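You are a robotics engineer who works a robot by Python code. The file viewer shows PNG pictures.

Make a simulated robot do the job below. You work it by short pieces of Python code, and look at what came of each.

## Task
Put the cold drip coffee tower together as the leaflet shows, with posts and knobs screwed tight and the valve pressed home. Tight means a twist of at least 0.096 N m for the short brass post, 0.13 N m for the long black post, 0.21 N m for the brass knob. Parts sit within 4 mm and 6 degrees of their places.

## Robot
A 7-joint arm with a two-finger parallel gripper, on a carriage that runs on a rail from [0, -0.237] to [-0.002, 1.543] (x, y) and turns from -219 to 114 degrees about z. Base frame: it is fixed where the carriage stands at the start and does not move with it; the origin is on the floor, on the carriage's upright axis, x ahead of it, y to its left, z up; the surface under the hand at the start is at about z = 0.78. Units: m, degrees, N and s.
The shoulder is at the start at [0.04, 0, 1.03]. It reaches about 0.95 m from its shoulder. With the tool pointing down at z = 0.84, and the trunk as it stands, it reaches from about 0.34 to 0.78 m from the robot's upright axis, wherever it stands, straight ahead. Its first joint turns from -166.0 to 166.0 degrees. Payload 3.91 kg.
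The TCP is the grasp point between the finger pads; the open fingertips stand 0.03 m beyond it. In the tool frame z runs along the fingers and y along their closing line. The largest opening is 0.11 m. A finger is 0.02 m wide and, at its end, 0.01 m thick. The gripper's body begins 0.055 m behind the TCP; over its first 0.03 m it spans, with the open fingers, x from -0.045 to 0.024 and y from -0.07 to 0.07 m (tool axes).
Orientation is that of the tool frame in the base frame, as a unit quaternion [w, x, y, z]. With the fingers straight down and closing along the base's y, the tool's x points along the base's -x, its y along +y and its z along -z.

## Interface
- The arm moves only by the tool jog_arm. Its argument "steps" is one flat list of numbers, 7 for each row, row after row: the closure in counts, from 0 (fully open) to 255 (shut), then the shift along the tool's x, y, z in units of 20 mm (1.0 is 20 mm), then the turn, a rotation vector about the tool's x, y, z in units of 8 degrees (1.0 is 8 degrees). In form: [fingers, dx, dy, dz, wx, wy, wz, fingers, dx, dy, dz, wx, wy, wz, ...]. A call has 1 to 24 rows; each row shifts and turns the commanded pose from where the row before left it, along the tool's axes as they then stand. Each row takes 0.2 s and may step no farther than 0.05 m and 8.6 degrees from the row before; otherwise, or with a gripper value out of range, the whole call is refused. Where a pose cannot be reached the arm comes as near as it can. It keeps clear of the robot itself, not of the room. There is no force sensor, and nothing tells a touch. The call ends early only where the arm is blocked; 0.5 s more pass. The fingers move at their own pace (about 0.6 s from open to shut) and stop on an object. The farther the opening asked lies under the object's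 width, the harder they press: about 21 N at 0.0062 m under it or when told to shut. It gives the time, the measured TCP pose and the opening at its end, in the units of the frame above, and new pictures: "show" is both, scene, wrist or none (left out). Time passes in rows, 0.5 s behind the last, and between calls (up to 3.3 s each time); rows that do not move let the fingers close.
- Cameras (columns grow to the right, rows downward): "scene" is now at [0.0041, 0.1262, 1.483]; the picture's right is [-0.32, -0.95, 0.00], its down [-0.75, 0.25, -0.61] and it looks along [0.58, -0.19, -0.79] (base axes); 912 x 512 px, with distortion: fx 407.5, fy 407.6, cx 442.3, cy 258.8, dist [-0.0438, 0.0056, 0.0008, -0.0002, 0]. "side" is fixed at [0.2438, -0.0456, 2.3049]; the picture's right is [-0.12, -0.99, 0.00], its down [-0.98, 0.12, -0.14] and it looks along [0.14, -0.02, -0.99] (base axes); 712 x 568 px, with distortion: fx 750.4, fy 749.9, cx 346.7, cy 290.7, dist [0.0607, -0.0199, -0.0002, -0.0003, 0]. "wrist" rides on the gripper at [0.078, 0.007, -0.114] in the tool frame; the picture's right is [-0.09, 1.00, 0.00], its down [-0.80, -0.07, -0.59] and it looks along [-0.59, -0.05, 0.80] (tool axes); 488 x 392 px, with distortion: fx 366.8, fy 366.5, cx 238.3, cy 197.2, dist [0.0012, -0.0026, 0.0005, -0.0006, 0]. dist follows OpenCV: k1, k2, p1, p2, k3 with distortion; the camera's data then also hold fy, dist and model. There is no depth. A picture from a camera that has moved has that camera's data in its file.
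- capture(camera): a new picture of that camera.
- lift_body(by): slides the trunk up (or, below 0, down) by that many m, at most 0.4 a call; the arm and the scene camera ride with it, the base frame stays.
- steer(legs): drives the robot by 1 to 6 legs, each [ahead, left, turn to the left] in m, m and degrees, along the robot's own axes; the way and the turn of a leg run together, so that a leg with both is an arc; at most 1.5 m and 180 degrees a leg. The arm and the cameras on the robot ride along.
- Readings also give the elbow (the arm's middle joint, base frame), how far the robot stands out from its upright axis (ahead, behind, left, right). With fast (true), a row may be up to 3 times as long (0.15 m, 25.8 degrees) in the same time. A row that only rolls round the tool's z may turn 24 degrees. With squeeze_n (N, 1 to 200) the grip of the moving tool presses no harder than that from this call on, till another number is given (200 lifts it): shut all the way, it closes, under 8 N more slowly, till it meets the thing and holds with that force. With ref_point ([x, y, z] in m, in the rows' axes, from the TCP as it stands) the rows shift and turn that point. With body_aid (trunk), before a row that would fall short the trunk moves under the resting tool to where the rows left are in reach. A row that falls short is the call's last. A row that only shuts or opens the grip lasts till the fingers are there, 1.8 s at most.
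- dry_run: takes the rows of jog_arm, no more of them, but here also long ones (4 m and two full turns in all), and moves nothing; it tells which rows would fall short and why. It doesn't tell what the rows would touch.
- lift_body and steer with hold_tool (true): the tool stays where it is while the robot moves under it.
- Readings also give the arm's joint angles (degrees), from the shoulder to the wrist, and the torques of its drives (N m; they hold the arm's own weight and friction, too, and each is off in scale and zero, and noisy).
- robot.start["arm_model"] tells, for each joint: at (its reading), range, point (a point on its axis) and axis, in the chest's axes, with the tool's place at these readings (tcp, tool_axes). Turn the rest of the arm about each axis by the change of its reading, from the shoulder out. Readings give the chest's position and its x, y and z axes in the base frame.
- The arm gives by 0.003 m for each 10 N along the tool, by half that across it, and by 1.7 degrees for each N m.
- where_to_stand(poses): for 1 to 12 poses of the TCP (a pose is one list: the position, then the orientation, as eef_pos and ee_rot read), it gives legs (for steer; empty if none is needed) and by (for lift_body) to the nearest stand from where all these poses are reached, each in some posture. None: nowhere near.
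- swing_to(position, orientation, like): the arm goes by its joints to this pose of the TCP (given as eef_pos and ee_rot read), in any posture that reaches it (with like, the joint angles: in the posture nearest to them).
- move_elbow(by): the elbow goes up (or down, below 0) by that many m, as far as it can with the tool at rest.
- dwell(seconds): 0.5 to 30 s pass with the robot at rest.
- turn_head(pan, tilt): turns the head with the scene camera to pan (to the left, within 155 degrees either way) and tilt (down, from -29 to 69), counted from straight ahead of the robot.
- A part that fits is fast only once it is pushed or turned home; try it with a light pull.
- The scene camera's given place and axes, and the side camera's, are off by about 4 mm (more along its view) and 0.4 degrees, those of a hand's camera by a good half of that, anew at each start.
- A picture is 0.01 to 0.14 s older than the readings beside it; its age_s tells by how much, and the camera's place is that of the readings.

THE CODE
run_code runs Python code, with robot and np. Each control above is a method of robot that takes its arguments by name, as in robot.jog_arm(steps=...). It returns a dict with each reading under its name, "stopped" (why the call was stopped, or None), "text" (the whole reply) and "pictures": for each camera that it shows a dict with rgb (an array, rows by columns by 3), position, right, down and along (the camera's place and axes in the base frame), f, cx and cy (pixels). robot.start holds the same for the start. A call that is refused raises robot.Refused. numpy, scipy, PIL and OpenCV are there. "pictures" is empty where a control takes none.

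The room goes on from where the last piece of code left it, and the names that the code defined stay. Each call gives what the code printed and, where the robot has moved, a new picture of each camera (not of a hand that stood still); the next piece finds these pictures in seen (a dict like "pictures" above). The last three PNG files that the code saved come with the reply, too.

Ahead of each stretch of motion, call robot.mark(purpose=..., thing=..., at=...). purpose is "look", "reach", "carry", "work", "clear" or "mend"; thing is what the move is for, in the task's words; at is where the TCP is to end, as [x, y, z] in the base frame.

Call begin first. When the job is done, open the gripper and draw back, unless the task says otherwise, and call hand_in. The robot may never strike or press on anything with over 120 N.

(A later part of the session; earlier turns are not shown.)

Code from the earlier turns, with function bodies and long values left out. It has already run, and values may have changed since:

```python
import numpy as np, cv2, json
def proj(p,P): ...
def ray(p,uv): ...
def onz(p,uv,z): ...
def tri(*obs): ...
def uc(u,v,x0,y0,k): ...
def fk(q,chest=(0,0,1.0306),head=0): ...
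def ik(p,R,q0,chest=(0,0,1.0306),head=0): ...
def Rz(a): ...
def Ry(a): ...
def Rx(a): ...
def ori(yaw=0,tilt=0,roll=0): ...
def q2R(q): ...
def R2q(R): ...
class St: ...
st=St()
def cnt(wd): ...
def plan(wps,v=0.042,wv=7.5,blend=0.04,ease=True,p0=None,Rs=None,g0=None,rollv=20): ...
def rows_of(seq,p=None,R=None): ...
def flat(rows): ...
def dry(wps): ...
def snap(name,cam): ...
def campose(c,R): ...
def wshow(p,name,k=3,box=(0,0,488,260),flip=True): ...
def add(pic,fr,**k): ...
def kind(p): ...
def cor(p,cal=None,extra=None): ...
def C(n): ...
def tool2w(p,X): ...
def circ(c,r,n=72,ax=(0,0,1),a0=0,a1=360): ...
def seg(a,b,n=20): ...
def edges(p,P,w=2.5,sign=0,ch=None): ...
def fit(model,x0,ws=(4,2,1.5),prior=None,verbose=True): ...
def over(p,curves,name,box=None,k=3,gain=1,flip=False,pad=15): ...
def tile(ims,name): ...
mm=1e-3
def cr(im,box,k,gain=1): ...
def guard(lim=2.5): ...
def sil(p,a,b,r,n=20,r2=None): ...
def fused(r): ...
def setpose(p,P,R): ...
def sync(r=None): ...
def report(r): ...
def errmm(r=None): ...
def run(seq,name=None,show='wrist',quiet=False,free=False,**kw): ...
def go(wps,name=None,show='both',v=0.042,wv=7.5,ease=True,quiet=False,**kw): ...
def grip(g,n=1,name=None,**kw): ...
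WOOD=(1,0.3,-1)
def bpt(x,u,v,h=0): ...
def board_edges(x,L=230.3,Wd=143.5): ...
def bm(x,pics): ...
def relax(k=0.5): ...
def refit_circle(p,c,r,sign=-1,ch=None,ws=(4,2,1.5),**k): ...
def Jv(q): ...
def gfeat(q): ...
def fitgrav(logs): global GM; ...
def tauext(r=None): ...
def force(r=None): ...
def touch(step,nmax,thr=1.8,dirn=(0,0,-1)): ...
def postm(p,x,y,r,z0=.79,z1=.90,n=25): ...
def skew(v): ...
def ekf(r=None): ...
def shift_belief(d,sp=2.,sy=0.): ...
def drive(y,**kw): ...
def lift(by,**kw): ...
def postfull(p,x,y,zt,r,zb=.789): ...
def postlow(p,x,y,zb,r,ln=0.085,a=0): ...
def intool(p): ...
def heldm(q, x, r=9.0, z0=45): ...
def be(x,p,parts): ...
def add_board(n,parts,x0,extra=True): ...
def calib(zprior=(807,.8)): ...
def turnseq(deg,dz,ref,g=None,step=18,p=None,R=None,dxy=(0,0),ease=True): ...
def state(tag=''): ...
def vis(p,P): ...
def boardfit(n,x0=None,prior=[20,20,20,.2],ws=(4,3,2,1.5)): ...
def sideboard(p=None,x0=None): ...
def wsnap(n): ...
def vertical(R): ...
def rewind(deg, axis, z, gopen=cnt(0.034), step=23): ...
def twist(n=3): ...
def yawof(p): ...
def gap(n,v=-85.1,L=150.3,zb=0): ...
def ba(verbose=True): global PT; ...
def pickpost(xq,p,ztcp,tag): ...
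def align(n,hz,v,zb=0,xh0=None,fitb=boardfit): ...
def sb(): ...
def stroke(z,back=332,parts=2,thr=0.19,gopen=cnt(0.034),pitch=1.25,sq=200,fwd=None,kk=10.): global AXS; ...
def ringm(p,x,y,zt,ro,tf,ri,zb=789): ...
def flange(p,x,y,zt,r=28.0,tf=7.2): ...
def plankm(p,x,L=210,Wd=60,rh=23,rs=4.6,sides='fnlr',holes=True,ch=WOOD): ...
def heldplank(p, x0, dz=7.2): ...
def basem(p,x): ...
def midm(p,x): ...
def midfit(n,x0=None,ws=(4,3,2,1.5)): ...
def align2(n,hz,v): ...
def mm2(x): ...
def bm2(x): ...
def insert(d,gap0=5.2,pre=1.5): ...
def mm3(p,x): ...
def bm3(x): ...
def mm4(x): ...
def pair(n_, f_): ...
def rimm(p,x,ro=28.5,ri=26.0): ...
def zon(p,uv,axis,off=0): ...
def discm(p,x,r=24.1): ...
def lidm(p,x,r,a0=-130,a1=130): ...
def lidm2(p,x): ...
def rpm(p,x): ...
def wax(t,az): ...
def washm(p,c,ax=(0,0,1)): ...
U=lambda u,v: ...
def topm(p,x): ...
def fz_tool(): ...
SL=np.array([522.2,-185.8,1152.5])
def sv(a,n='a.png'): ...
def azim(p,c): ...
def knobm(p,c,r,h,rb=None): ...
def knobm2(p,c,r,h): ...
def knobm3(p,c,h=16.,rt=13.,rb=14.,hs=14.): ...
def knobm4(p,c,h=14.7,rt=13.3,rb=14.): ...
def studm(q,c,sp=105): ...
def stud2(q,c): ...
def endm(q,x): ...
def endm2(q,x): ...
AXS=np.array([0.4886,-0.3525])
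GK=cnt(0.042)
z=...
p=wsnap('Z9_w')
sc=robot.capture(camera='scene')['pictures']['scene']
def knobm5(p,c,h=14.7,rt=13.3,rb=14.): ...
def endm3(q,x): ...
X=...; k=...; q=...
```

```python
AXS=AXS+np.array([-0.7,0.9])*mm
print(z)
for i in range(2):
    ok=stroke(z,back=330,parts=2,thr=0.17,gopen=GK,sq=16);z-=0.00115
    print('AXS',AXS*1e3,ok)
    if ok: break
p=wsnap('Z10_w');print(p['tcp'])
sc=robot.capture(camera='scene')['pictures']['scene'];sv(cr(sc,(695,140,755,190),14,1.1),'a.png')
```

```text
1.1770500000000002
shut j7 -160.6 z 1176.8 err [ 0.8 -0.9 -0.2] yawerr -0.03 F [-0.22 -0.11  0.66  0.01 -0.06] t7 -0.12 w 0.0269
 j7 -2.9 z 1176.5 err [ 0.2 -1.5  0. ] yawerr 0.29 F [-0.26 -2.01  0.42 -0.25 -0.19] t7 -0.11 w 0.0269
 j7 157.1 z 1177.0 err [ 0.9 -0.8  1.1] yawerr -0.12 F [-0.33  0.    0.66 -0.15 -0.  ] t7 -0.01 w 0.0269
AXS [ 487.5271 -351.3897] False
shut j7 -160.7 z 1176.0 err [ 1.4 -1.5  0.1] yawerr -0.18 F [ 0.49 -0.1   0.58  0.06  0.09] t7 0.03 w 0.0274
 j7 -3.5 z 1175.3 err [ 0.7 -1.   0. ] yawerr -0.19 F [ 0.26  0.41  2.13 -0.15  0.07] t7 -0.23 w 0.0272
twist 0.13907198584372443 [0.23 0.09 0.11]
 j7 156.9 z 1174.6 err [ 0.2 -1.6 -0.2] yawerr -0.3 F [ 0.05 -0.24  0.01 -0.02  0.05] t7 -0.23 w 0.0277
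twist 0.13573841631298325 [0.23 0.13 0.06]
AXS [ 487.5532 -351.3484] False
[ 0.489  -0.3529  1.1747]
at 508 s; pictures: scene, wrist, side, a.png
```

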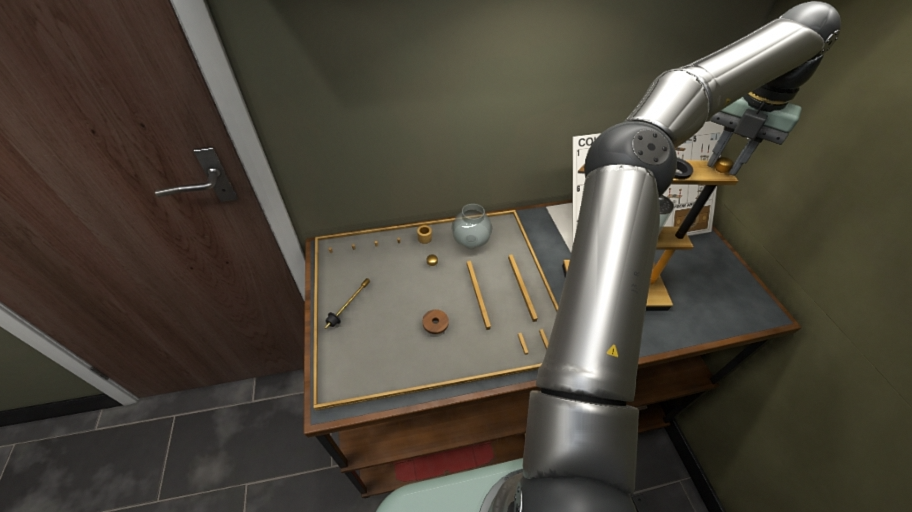

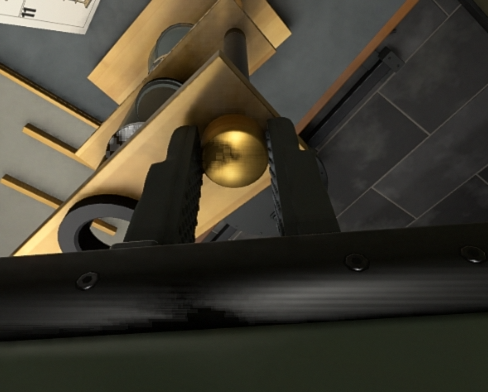

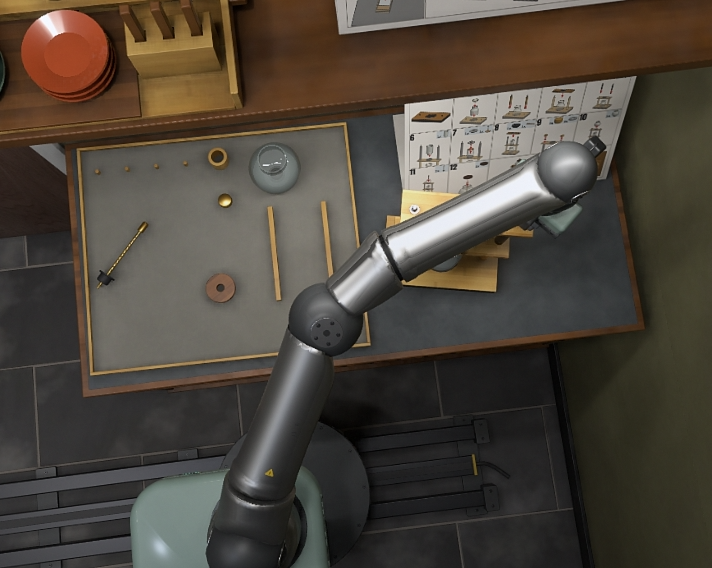

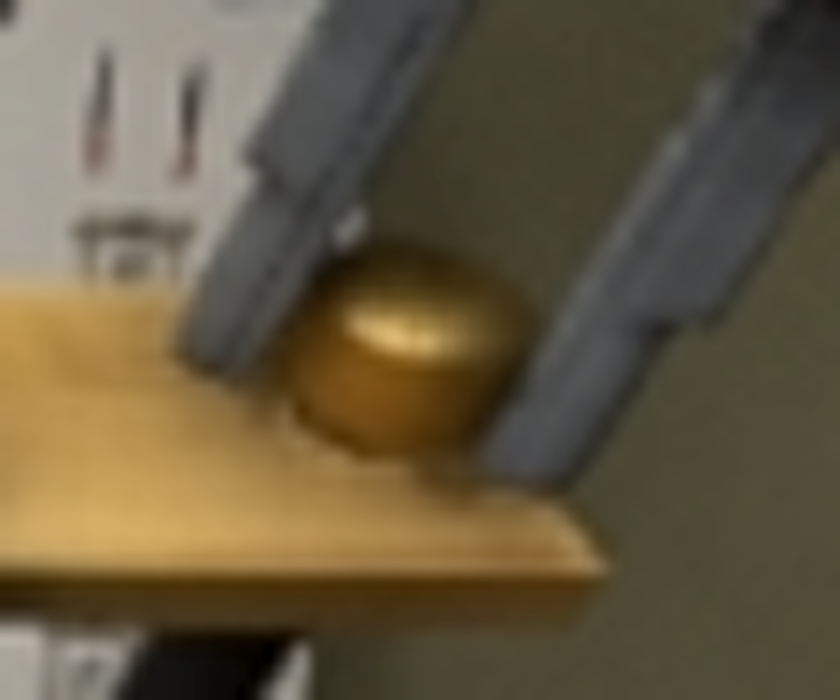

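```python
print(st.last["joints allow a turn about the tool's z of"], sb())
print(robot.start['arm_model'][6] if isinstance(robot.start['arm_model'],list) else {k:(v if k!='joints' else v[6]) for k,v in robot.start['arm_model'].items()})
```

```text
Traceback (most recent call last):
  File "code140", line 1, in <module>
    print(st.last["joints allow a turn about the tool's z of"], sb())
          ~~~~~~~^^^^^^^^^^^^^^^^^^^^^^^^^^^^^^^^^^^^^^^^^^^^^
KeyError: "joints allow a turn about the tool's z of"
at 508 s; pictures: none, as the robot has not moved
```

```python
for l in st.log[-3:]: print(l.get("joints allow a turn about the tool's z of"),l['joint angles'])
print(sb())
am=robot.start['arm_model'];print(str(am)[-700:])
```

```text
[340.0, -10.0] [31.6, 49.1, -37.5, 50.5, 27.7, 87.3, -160.7]
[180.0, -180.0] [23.9, 56.3, -62.8, 50.7, 47.9, 93.1, -3.5]
[10.0, -340.0] [21.4, 63.6, -81.0, 50.3, 63.9, 100.1, 156.9]
[ 505.9  -269.12  -11.05]
-1.87, 94.19, 0.45, 72.9, 7.02], 'range': [[-164.0, 164.0], [-84.0, 118.0], [-147.0, 147.0], [2.0, 147.0], [-164.0, 164.0], [-115.0, 115.0], [-172.0, 172.0]], 'point': [[0.04, 0.0, -0.16], [0.04, 0.0, 0.0], [0.0652, 0.004, 0.1111], [0.1604, 0.0178, 0.362], [0.2807, 0.033, 0.3642], [0.5129, 0.0616, 0.2923], [0.5129, 0.0617, 0.2223]], 'axis': [[0.0, 0.0, -1.0], [-0.1563, 0.9877, 0.0], [0.2207, 0.0349, 0.9747], [-0.1248, 0.9922, -0.0073], [0.9486, 0.1172, -0.294], [-0.1225, 0.9925, 0.0002], [0.0001, 0.0002, -1.0]], 'slides': [False, False, False, False, False, False, False], 'tcp': [0.5129, 0.0617, 0.0873], 'tool_axes': [[-1.0, -0.0004, -0.0001], [-0.0004, 1.0, 0.0002], [0.0001, 0.0002, -1.0]]}
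at 508 s; pictures: none, as the robot has not moved
```

```python
run(rewind(69,AXS,1.1745,cnt(0.038)),quiet=True)
run([(st.p,st.R,255)],quiet=True,squeeze_n=200);state('shut')
run(turnseq(72,0,[0,0,0],step=18,ease=False),quiet=True);state('end');print(st.last['joint torques'], st.log[-2]['joint torques'])
print(sb())
```

```text
shut j7 89.5 z 1174.0 err [ 0.3 -1.4 -0.5] yawerr -0.04 F [ 0.31 -0.84  0.19 -0.19  0.04] t7 -0.1 w 0.0268
end j7 159.6 z 1174.6 err [ 0.4 -0.8  0.1] yawerr -0.33 F [-0.85  0.02 -0.32 -0.2   0.11] t7 -0.29 w 0.0271
[0.0, -22.4, -6.23, -3.93, 0.43, 0.04, 0.21] [0.0, -22.05, -5.65, -4.77, 0.22, 0.29, 0.02]
[ 505.89 -269.31  -11.08]
at 511 s; pictures: scene, wrist, side
```

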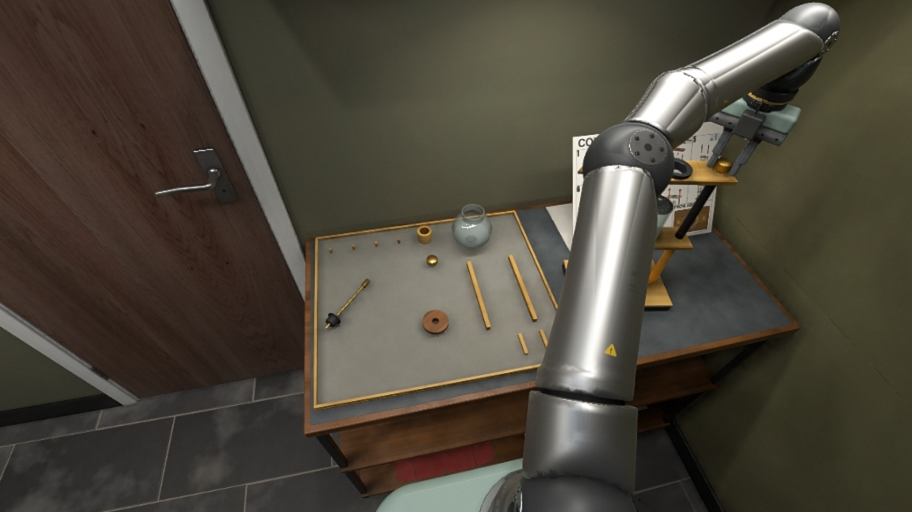

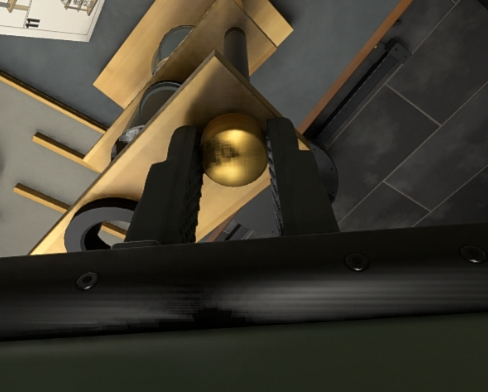

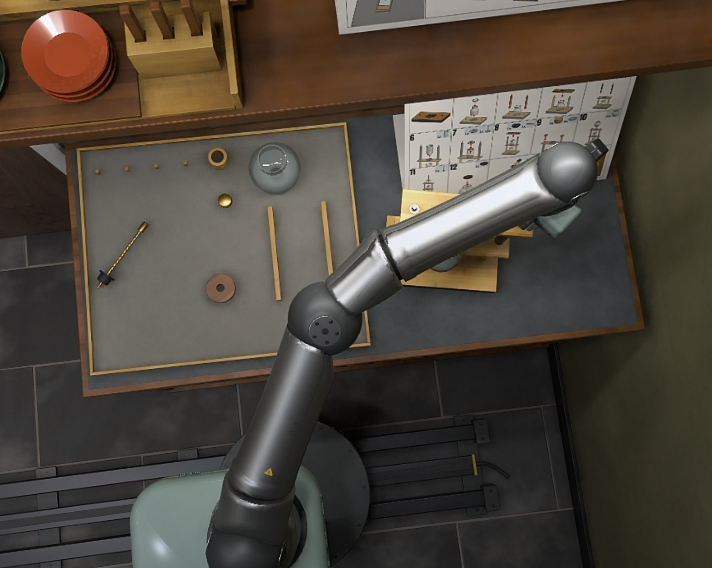

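```python
robot.mark(purpose='clear',thing='brass knob',at=[0.489,-0.35,1.215])
y0=np.degrees(np.arctan2(-st.R[1,0],-st.R[0,0]));print(y0)
run([(st.p,st.R,cnt(0.044))],quiet=True)
go([(st.p+[0,0,0.034],None,None,0.017)],quiet=True)
p=wsnap('Z11_w');sv(cr(p,(150,30,330,170),5,1.5),'a.png')
robot.mark(purpose='reach',thing='brass knob',at=[0.664,0.153,0.823])
wps=[(np.array([0.50,-0.20,1.222]),ori(175,0,0),None),(np.array([0.56,0.04,1.13]),ori(235,0,0),cnt(0.047)),(np.array([0.655,0.153,0.97]),ori(285,0,0),None),(np.array([0.664,0.153,0.88]),ori(292,0,0),None,0.025)]
go(wps,wv=12,fast=True);ekf();p=wsnap('Z12_w');sv(cr(p,(170,30,310,170),6,1.2),'b.png')
```

```text
127.98805441680865
t 517.4 pos [665.1 152.1 879.8] err [ 1.1 -0.9 -0.2] rot [-0.12  0.15 -0.1 ] w 0.0473 q [-30.7, 70.8, -52.7, 76.4, 58.7, 61.4, 37.2] tau [-0.25, -22.37, -6.38, -4.57, 0.15, -0.16, 0.03]
at 517 s; pictures: scene, wrist, side, a.png, b.png
```

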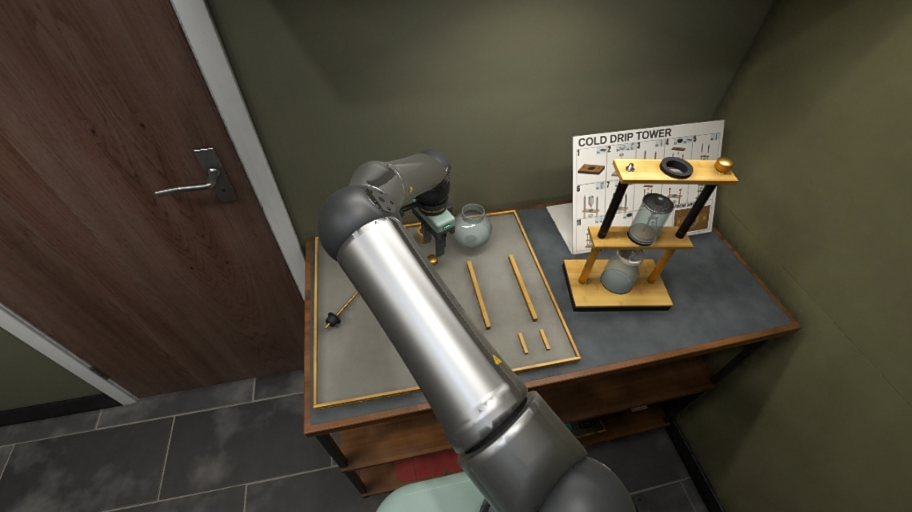

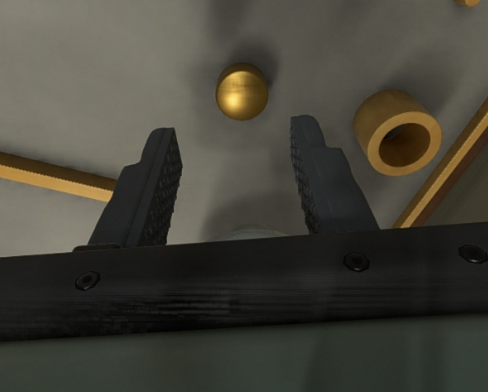

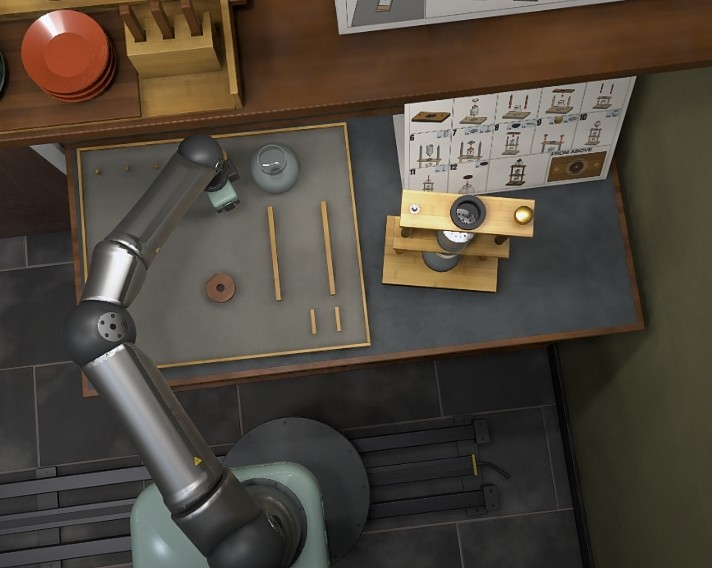

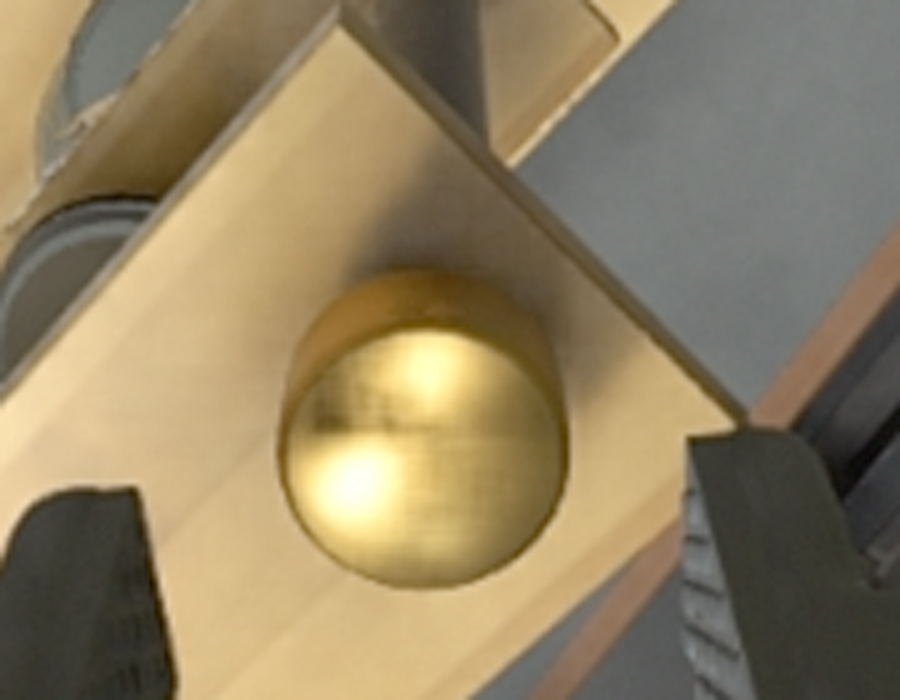

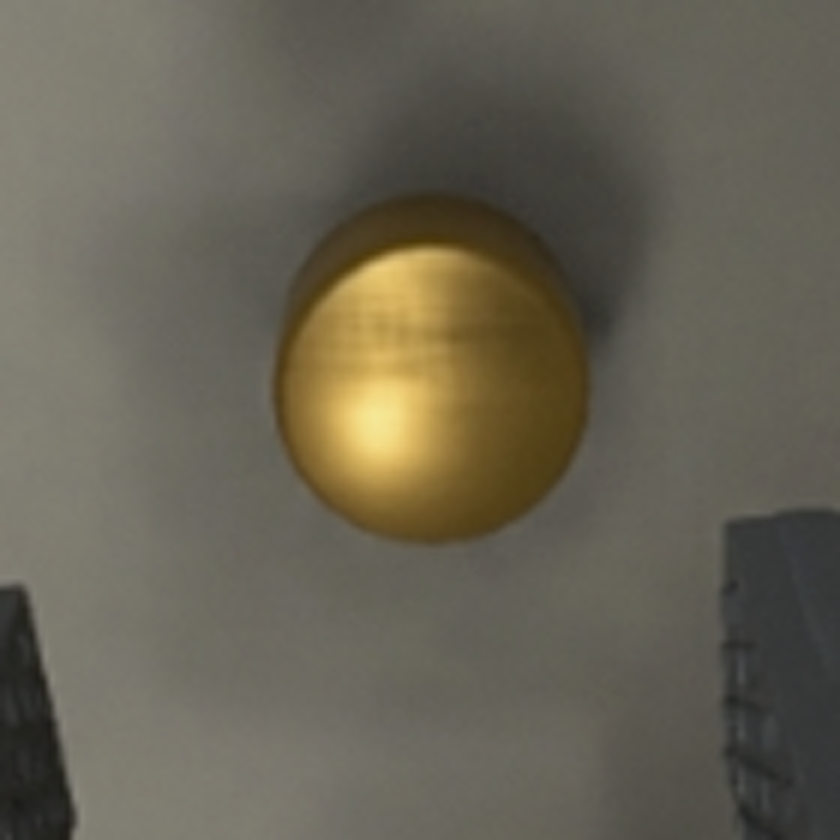

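```python
q=C('Z11_w')
def endm4(q,x):
    X=[x[0],x[1],x[3],x[2]]
    return [(q,seg(bpt(X,30,-102),bpt(X,30,-20),30),0,WOOD),(q,seg(bpt(X,-24,-105),bpt(X,27,-105),25),0),(q,seg(bpt(X,-30,-98),bpt(X,-30,-70),14),0,WOOD)]
X=fit(lambda x:endm4(q,x),[505.5,-267.3,-11.3,1140.5],ws=(3,2,1.5),prior=[5,5,.1,3]);s2=bpt([X[0],X[1],X[3],X[2]],0,-85)*1e3
k=fit(lambda x:knobm4(q,x),np.r_[s2[:2],1143],ws=(4,2,1.5),prior=[3,3,3]);print(s2,k)
d=k-q['position']*1e3;u=d[:2]/np.linalg.norm(d[:2]);t=((s2[:2]+[.5,-.6]-k[:2])@u)/np.linalg.norm(d[:2]);print('on axis',k+d*t)
c=onz(p,(170+432/6,30+395/6),0.8045)*1e3
xk=fit(lambda x:knobm4(p,np.r_[x,789.6]),c[:2],ws=(3,2,1.5));print(c,xk,p['tcp'],st.p)
tg=st.p[:2]+(xk*mm-p['tcp'][:2])*1.0;tg=(tg+xk*mm)/2
go([(np.r_[tg,0.845],None,cnt(0.044),0.02),(np.r_[tg,0.8222],None,None,0.012)],quiet=True)
state('a');guard();p=wsnap('Z13_w')
xk=fit(lambda x:knobm4(p,np.r_[x,789.6]),xk,ws=(3,2,1.5));d=p['Rt'].T@(np.r_[xk,789.6]*mm-p['tcp']);print(d*1e3)
over(p,[m[1] for m in knobm4(p,np.r_[xk,789.6])],'a.png',(180,90,290,210),7,1.6)
```

```text
fit [ 505.05 -267.37  -11.69 1140.7 ] n 71 med 0.12
fit [ 487.16 -350.53 1143.99] n 86 med 0.15
[ 487.8373 -350.6125 1140.6983] [ 487.1583 -350.5309 1143.9899]
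on axis [ 487.7993 -351.5507 1146.7974]
fit [668.68 154.41] n 84 med 0.19
[668.6681 155.0846 804.5   ] [668.6812 154.408 ] [0.6652 0.1524 0.8803] [0.6647 0.1524 0.8799]
a j7 37.4 z 822.0 err [ 0.6 -0.8 -0.2] yawerr 0.15 F [ 1.29 -0.52 -0.72  0.08  0.42] t7 0.01 w 0.0438
fit [668.67 153.52] n 84 med 0.25
[-0.0112 -0.6893 32.3834]
a.png box (180, 90, 290, 210) k 7
at 519 s; pictures: scene, wrist, side, a.png
```

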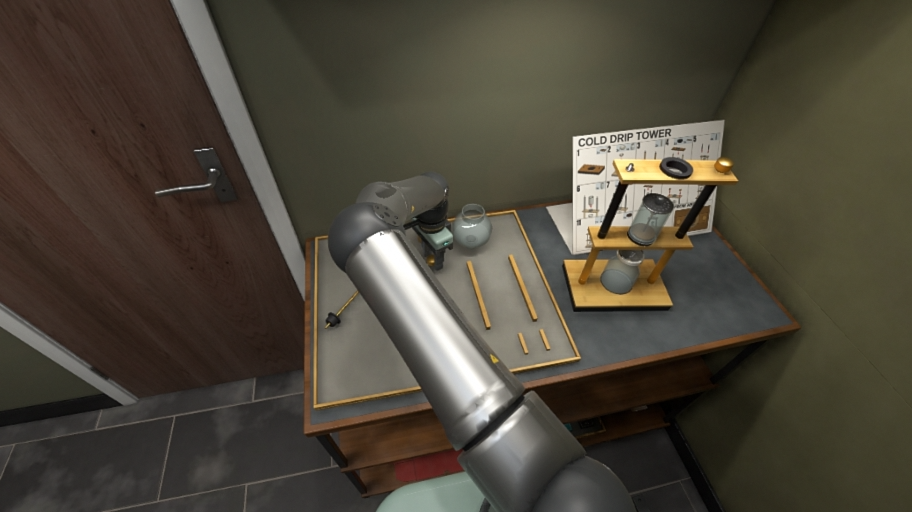

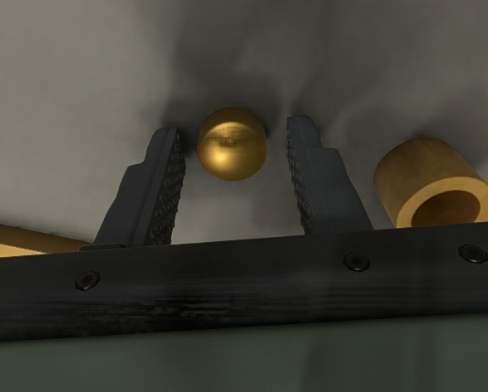

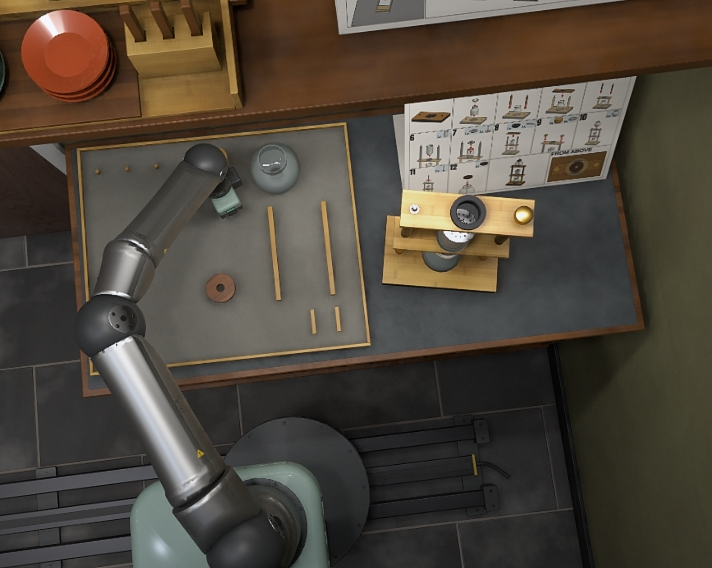

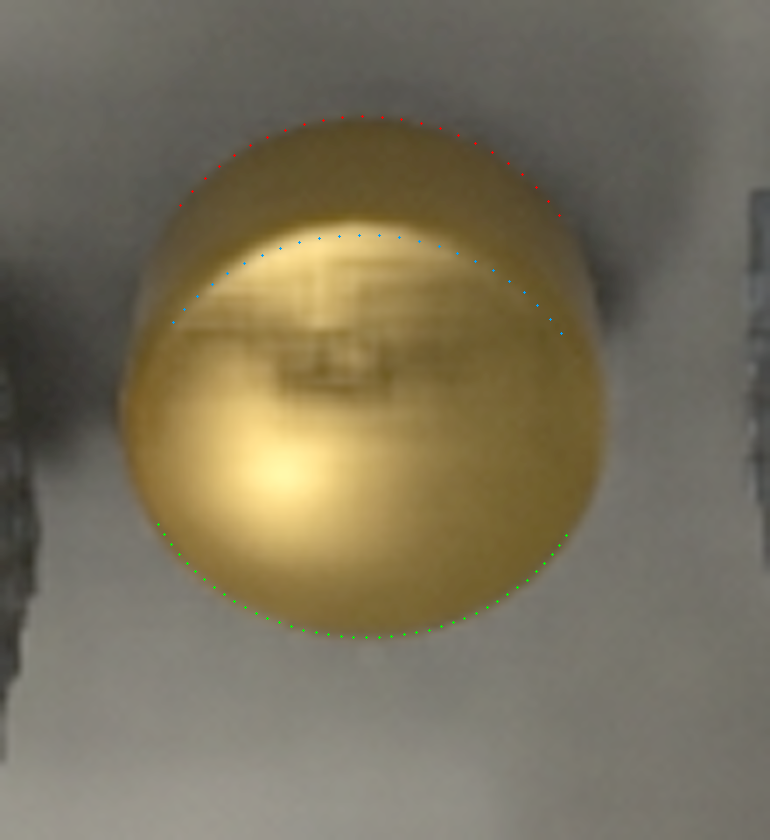

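```python
run([(st.p+st.R@np.array([0,-0.5,0])*mm,st.R,255)],quiet=True,squeeze_n=200);state('shut')
p=wsnap('Z14_w')
xk2=fit(lambda x:knobm4(p,x),np.r_[xk,789.6],ws=(3,2,1.5),prior=[3,3,.01])
KW=p['Rt'].T@(xk2*mm-p['tcp']);print(KW*1e3,p['tcp'])
assert 0.025<st.last['width']<0.029
robot.mark(purpose='carry',thing='brass knob',at=[0.522,-0.186,1.183])
go([(np.r_[st.p[:2]+[-0.003,0.002],0.87],None,None,0.025),(np.array([0.64,0.15,0.98]),ori(305,0,0),None),(np.array([0.57,0.04,1.14]),ori(370,0,0),None),(np.array([0.53,-0.10,1.215]),ori(430,0,0),None),(np.array([0.522,-0.186,1.224]),ori(462,0,0),None,0.03)],wv=12,fast=True)
ekf();p=wsnap('Z15_w')
c0=(p['tcp']+p['Rt']@KW)*1e3
k=fit(lambda x:knobm4(p,x),c0,ws=(3,2,1.5),prior=[3,3,.01]);print(p['Rt'].T@(k*mm-p['tcp'])*1e3)
over(p,[m[1] for m in knobm4(p,k)]+[circ(np.r_[SL[:2],1154]*mm,.003,24),circ(np.r_[SL[:2],1142.8]*mm,.0079,24)],'a.png',(180,60,290,190),7,1.3)
```

```text
shut j7 37.4 z 822.0 err [ 0.9  0.4 -0.2] yawerr 0.13 F [-1.4   0.22  0.22  0.02 -0.27] t7 -0.06 w 0.0274
fit [668.63 154.02 789.6 ] n 88 med 0.13
[-0.6864 -0.178  32.8425] [0.6686 0.1548 0.8224]
t 523.7 pos [ 521.7 -185.  1223.7] err [-0.3  1.  -0.3] rot [-0.12 -0.06 -0.07] w 0.0274 q [11.5, 32.1, -35.8, 71.2, 18.2, 82.1, -147.3] tau [0.84, -17.74, -2.65, -9.07, 0.23, -0.03, -0.03]
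fit [ 522.34 -184.57 1190.37] n 83 med 0.13
[-0.718  -0.1245 32.8435]
a.png box (180, 60, 290, 190) k 7
at 524 s; pictures: scene, wrist, side, a.png
```

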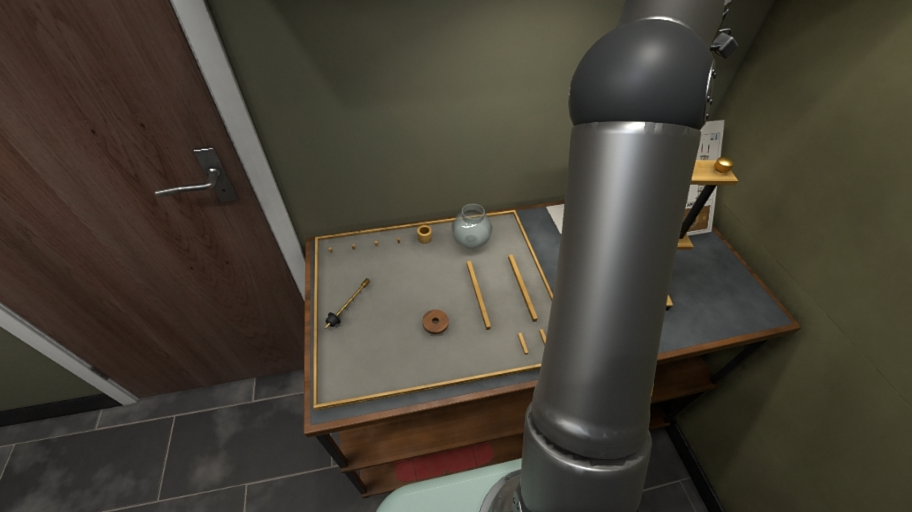

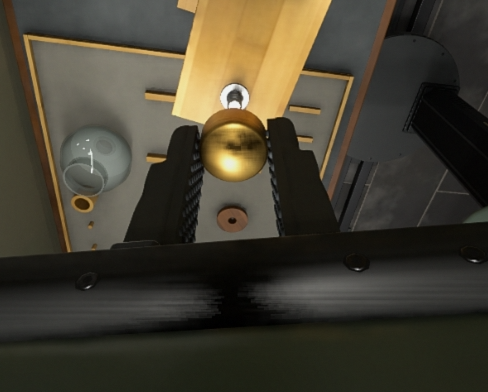

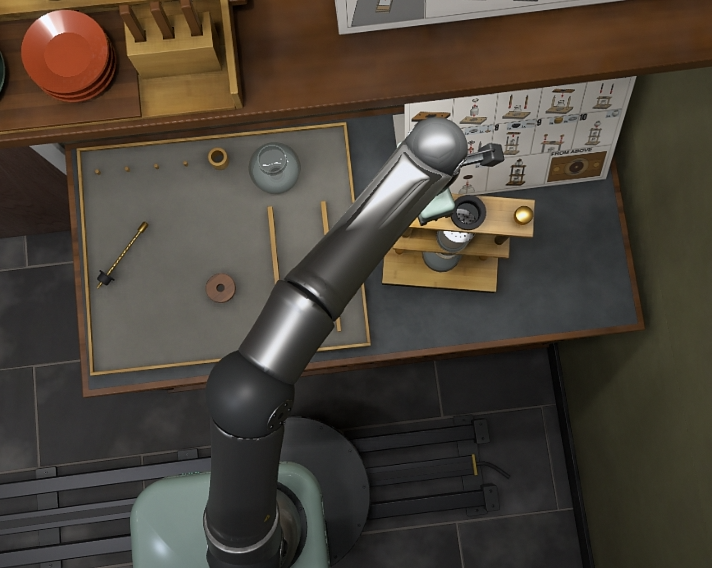

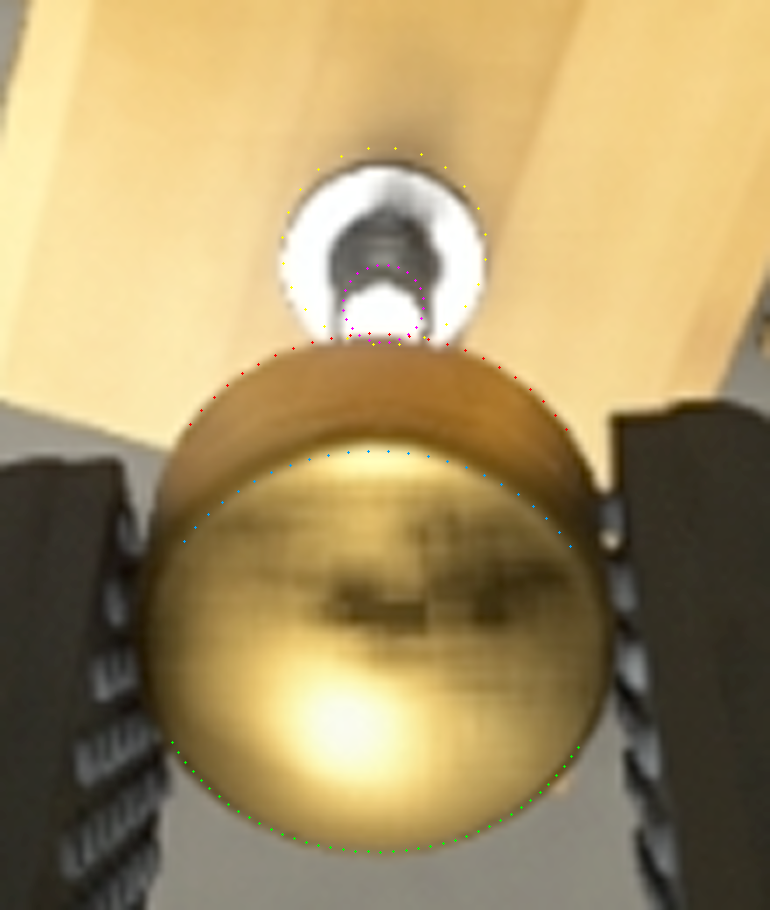

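```python
xs=fit(lambda x:studm(p,[x[0],x[1],1142.8]),[522,-184.4],ws=(2,1.5))
d=xs-k[:2];print(d,p['tcp'],st.p)
b=np.r_[(st.p[:2]+p['tcp'][:2])/2+np.array([d[0],d[1]-0.3])*mm,0]
go([(b+[0,0,1.190],st.R@Rz(-17),None,0.012)],quiet=True);state('a')
go([(b+[0,0,1.1847],)],v=0.003,quiet=True);f=state('in')
if f[2]<2.: print(touch(1.4,3,thr=2.0))
print(st.p)
```

```text
fit [ 522.05 -183.99] n 36 med 0.25
[-0.2937  0.5855] [ 0.5224 -0.1852  1.2232] [ 0.5218 -0.1855  1.2239]
a j7 -164.2 z 1189.8 err [-0.   0.2 -0.2] yawerr -0.06 F [ 0.68 -0.84  0.37  0.25  0.16] t7 -0.04 w 0.0274
in j7 -164.2 z 1186.9 err [ 0.2 -0.3  2.2] yawerr -0.01 F [ 0.37 -0.41  5.31  0.14  0.11] t7 -0.05 w 0.0274
[ 0.5218 -0.1851  1.1847]
at 526 s; pictures: scene, wrist, side
```

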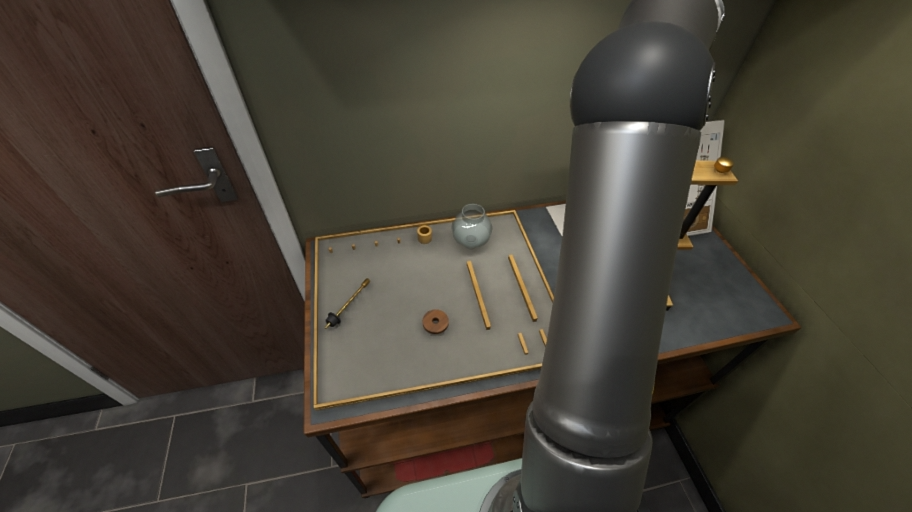

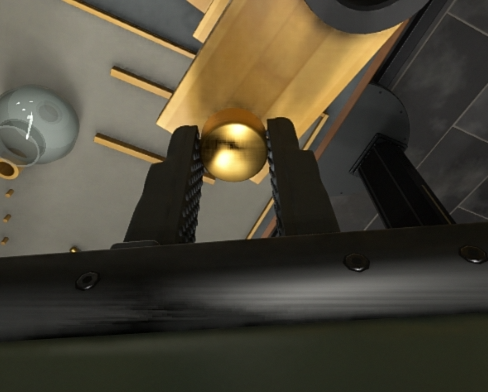

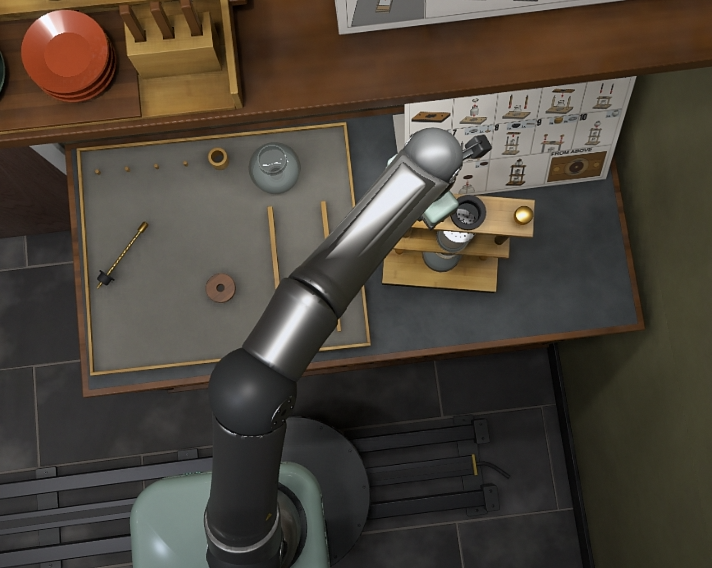

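```python
robot.mark(purpose='work',thing='brass knob',at=[0.522,-0.186,1.175])
run(turnseq(120,-0.2*mm,[0,0,0],step=20,dxy=(0.1*mm,-0.4*mm)),quiet=True);f=state('t');print(st.p)
```

```text
t j7 -54.7 z 1184.1 err [ 0.3  0.8 -0.4] yawerr 0.18 F [ 4.55 -1.12  0.48  0.19  0.35] t7 -0.06 w 0.0274
[ 0.5219 -0.1855  1.1845]
at 528 s; pictures: scene, wrist, side
```

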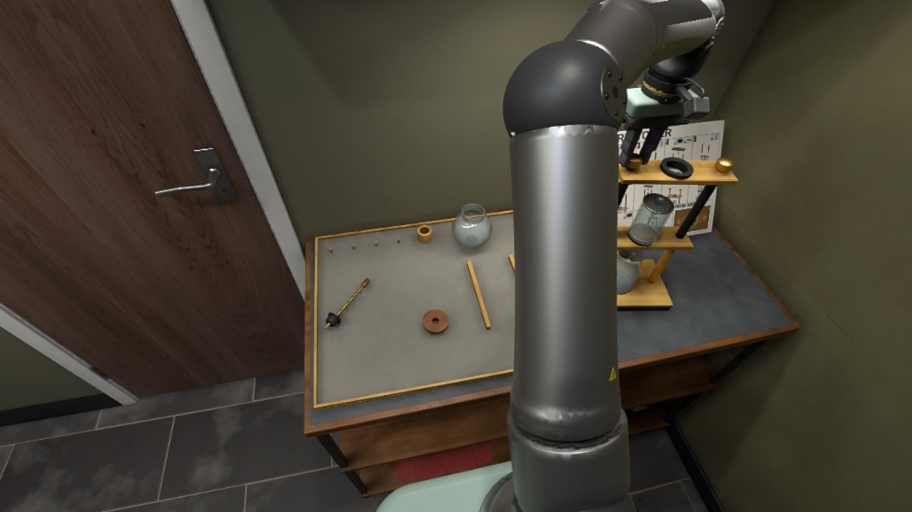

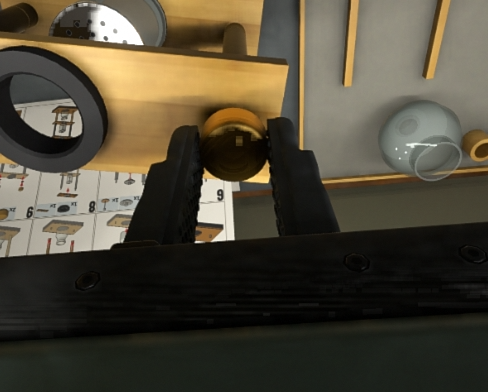

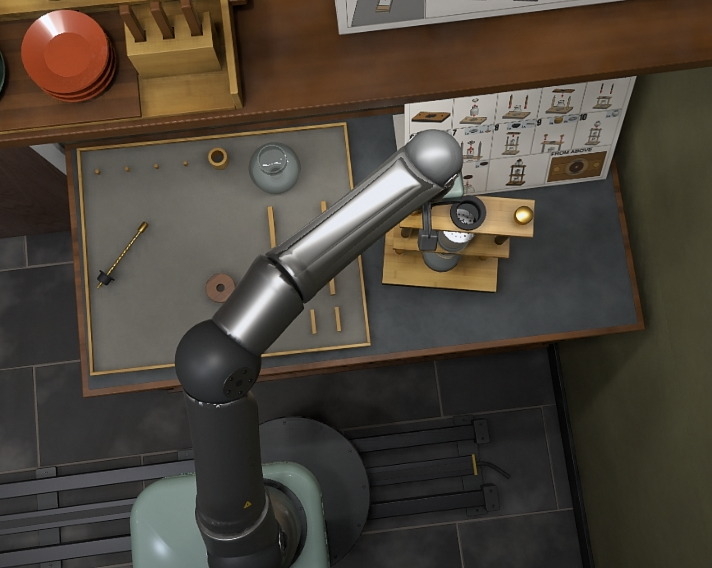

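```python
go([(st.p+np.array([0.7,-0.2,-3.0])*mm,)],v=0.002,quiet=True);f=state('t')
if f[2]<1.5: print(touch(1.2,3,thr=1.5))
run(turnseq(218,-0.4*mm,[0,0,0],step=21,dxy=(-0.4*mm,0)),quiet=True);f=state('t');print(st.p)
p=wsnap('Z16_w');print(p['tcp'])
k=fit(lambda x:knobm4(p,x),(p['tcp']+p['Rt']@KW)*1e3,ws=(3,2,1.5),prior=[3,3,.01]);print(p['Rt'].T@(k*mm-p['tcp'])*1e3)
```

```text
t j7 -54.8 z 1180.2 err [ 0.3  1.  -1.3] yawerr 0.1 F [ 1.2   1.24 -1.24 -0.19 -0.09] t7 -0.01 w 0.0276
  z cmd 1180.3 err [ 0.4  1.  -0. ] F [ 0.26  0.37  3.56  0.08 -0.12  0.11]
True
t j7 147.4 z 1180.1 err [-0.9  1.4  0.2] yawerr 0.24 F [-5.75  2.47 -1.15 -0.02  0.38] t7 -0.06 w 0.0276
[ 0.5222 -0.1857  1.1799]
[ 0.5219 -0.1846  1.1804]
fit [ 521.22 -183.97 1147.53] n 88 med 0.26
[-0.719   0.0378 32.8418]
at 532 s; pictures: scene, wrist, side
```

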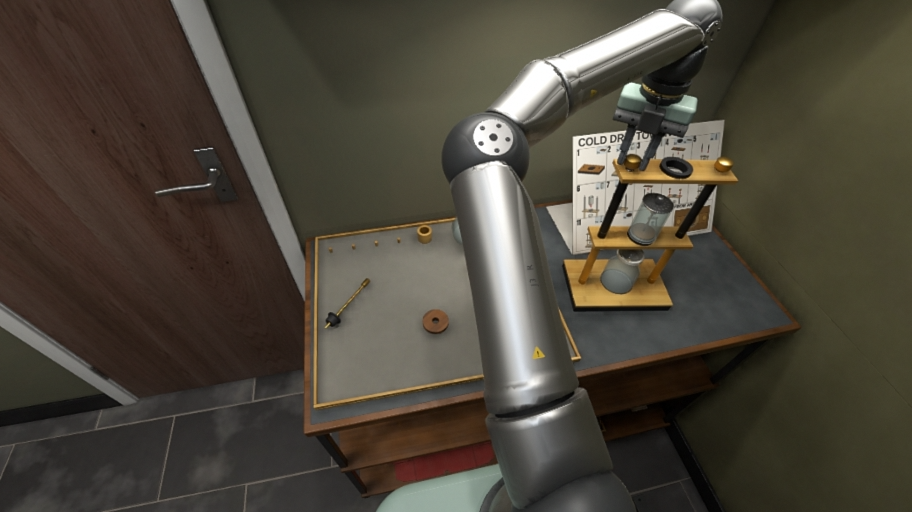

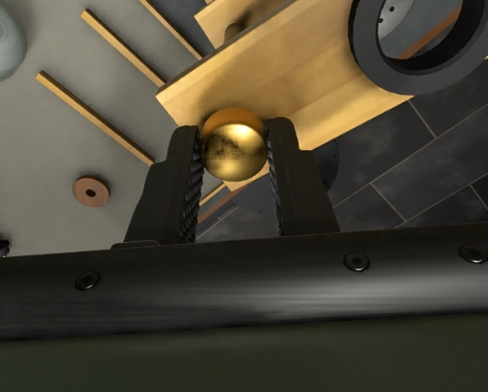

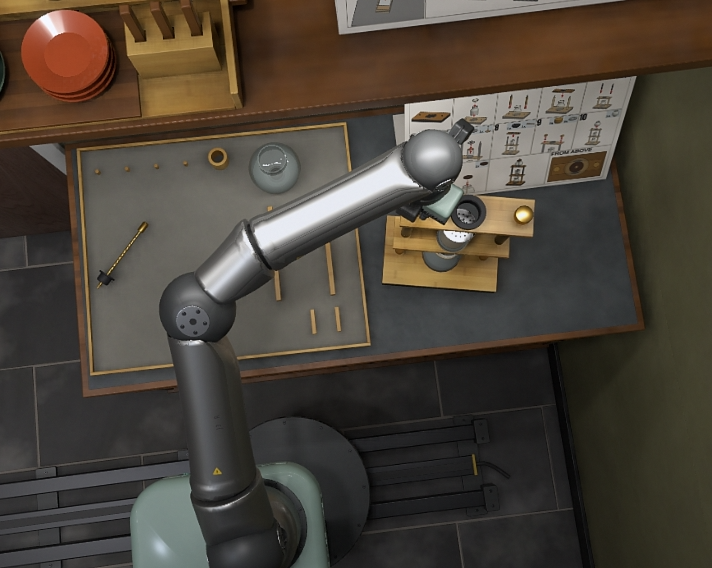

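```python
AXS=np.array([0.5220,-0.1858]);z=1.1785
for i in range(3):
    ok=stroke(z,back=336,parts=2,thr=0.26,gopen=GK,sq=200);z-=0.00117
    print('AXS',AXS*1e3,ok)
    if -tauext()[6]>0.2: break
p=wsnap('Z17_w');print(p['tcp'])
sc=robot.capture(camera='scene')['pictures']['scene'];sv(np.hstack([cr(sc,(610,140,660,190),12,1.1),cr(sc,(700,140,750,190),12,1.1)]),'a.png')
```

```text
shut j7 -162.5 z 1178.7 err [ 0.5 -0.3  0.2] yawerr -0.2 F [-1.41 -0.67  0.02  0.08 -0.14] t7 -0.11 w 0.0267
 j7 -9.5 z 1178.5 err [ 0.  -0.4  0.6] yawerr 0.36 F [-6.54  3.41 -0.79 -0.01  0.03] t7 -0.06 w 0.0267
 j7 147.4 z 1178.8 err [ 0.8 -1.4  1.4] yawerr 0.02 F [-0.02 -0.77 -0.28  0.1   0.23] t7 -0.03 w 0.0267
AXS [ 521.3463 -185.4589] False
shut j7 -162.6 z 1178.3 err [ 0.2 -1.7  1. ] yawerr -0.08 F [-1.3   0.83  0.2  -0.32 -0.26] t7 -0.05 w 0.0276
 j7 -9.9 z 1177.5 err [ 0.4 -0.4  0.7] yawerr 0.28 F [-3.51  1.3  -0.31 -0.06  0.07] t7 -0.04 w 0.0276
 j7 146.9 z 1176.8 err [ 0.4 -1.3  0.6] yawerr -0.2 F [-0.52  0.62  1.41 -0.23 -0.01] t7 -0.05 w 0.0276
AXS [ 520.9954 -185.3289] False
shut j7 -162.9 z 1176.1 err [ 0.8 -1.1 -0. ] yawerr -0.09 F [-0.86  0.25  0.26 -0.04 -0.23] t7 -0.08 w 0.0272
 j7 -10.1 z 1175.9 err [ 1.4 -0.4  0.3] yawerr 0.08 F [-0.95  0.28  0.9   0.14  0.41] t7 0.0 w 0.0272
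 j7 147.1 z 1174.7 err [ 1.5 -0.9 -0.3] yawerr 0.19 F [ 0.7  -0.79 -0.49  0.05  0.17] t7 -0.04 w 0.0272
AXS [ 520.9005 -185.3004] False
[ 0.5233 -0.1861  1.1756]
at 559 s; pictures: scene, wrist, side, a.png
```

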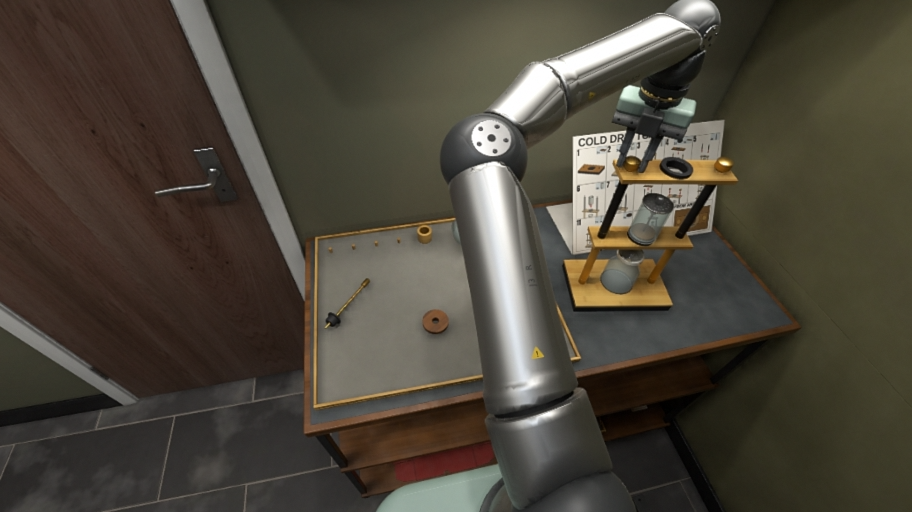

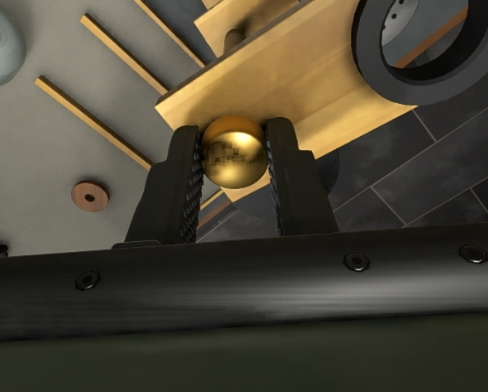

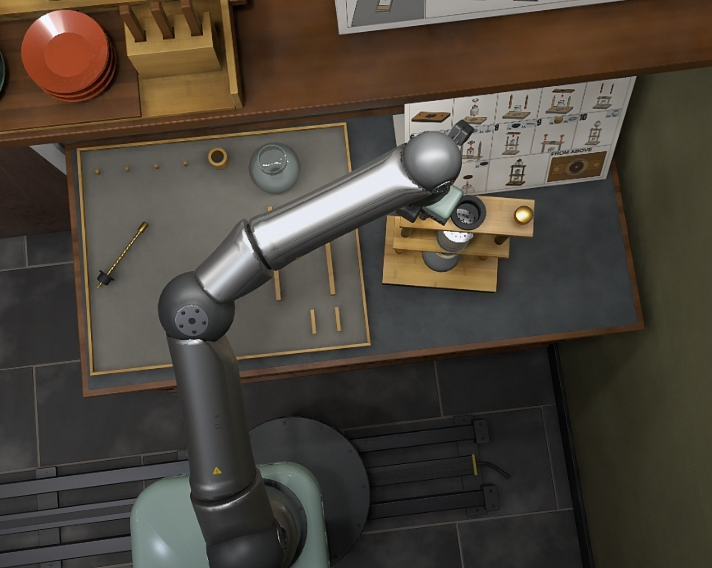

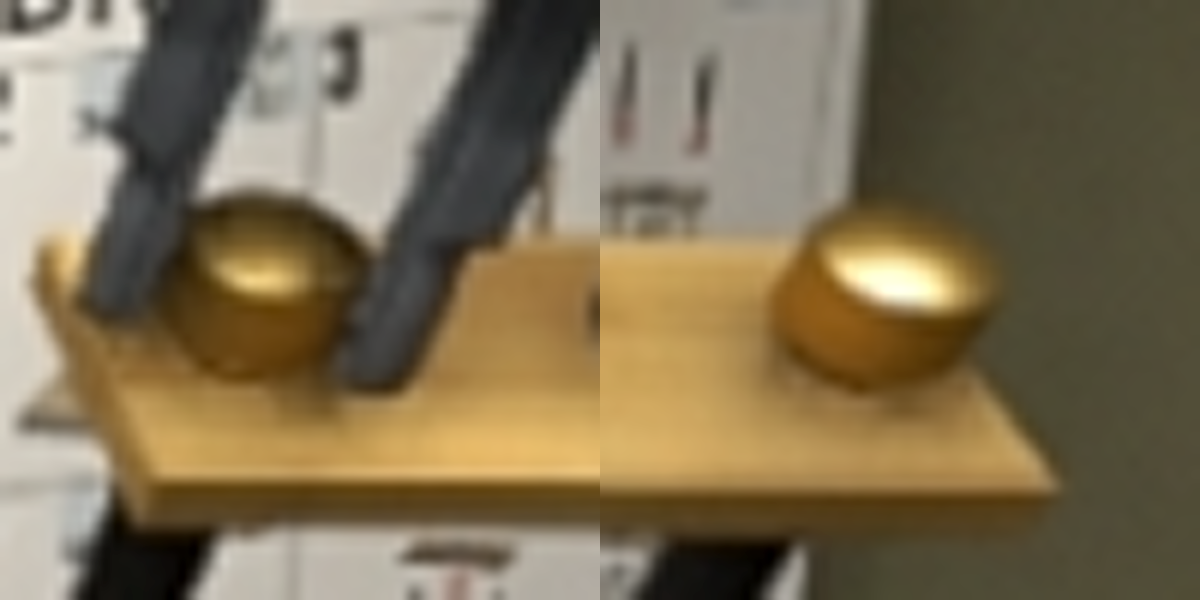

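```python
def stroke2(z,parts,back=336,thr=0.22):
    run(rewind(back,AXS,z,GK),quiet=True)
    run([(st.p,st.R,255)],quiet=True,squeeze_n=200);state('shut')
    for a in parts:
        run(turnseq(a,-1.25*mm*a/360,[0,0,0],step=21),quiet=True);f=state()
        if np.abs(f[:2]).max()>11 or abs(f[2])>12: raise RuntimeError('force')
        if -tauext()[6]>thr: return True
    return False
ok=stroke2(1.1750,[168,168]);print(ok,sb())
```

```text
shut j7 -163.1 z 1174.5 err [ 1.6 -0.9 -0.5] yawerr -0.07 F [-0.94  0.31  0.86 -0.01 -0.13] t7 -0.06 w 0.0275
 j7 -10.3 z 1173.6 err [ 1.5 -0.8 -0.8] yawerr 0.12 F [ 0.12 -0.76 -1.07  0.29  0.11] t7 0.0 w 0.0275
 j7 146.2 z 1173.9 err [ 1.5 -0.7  0.1] yawerr -0.56 F [ 0.32 -1.51  2.04  0.18  0.16] t7 -0.3 w 0.0271
True [ 505.9  -269.22  -11.1 ]
at 568 s; pictures: scene, wrist, side
```

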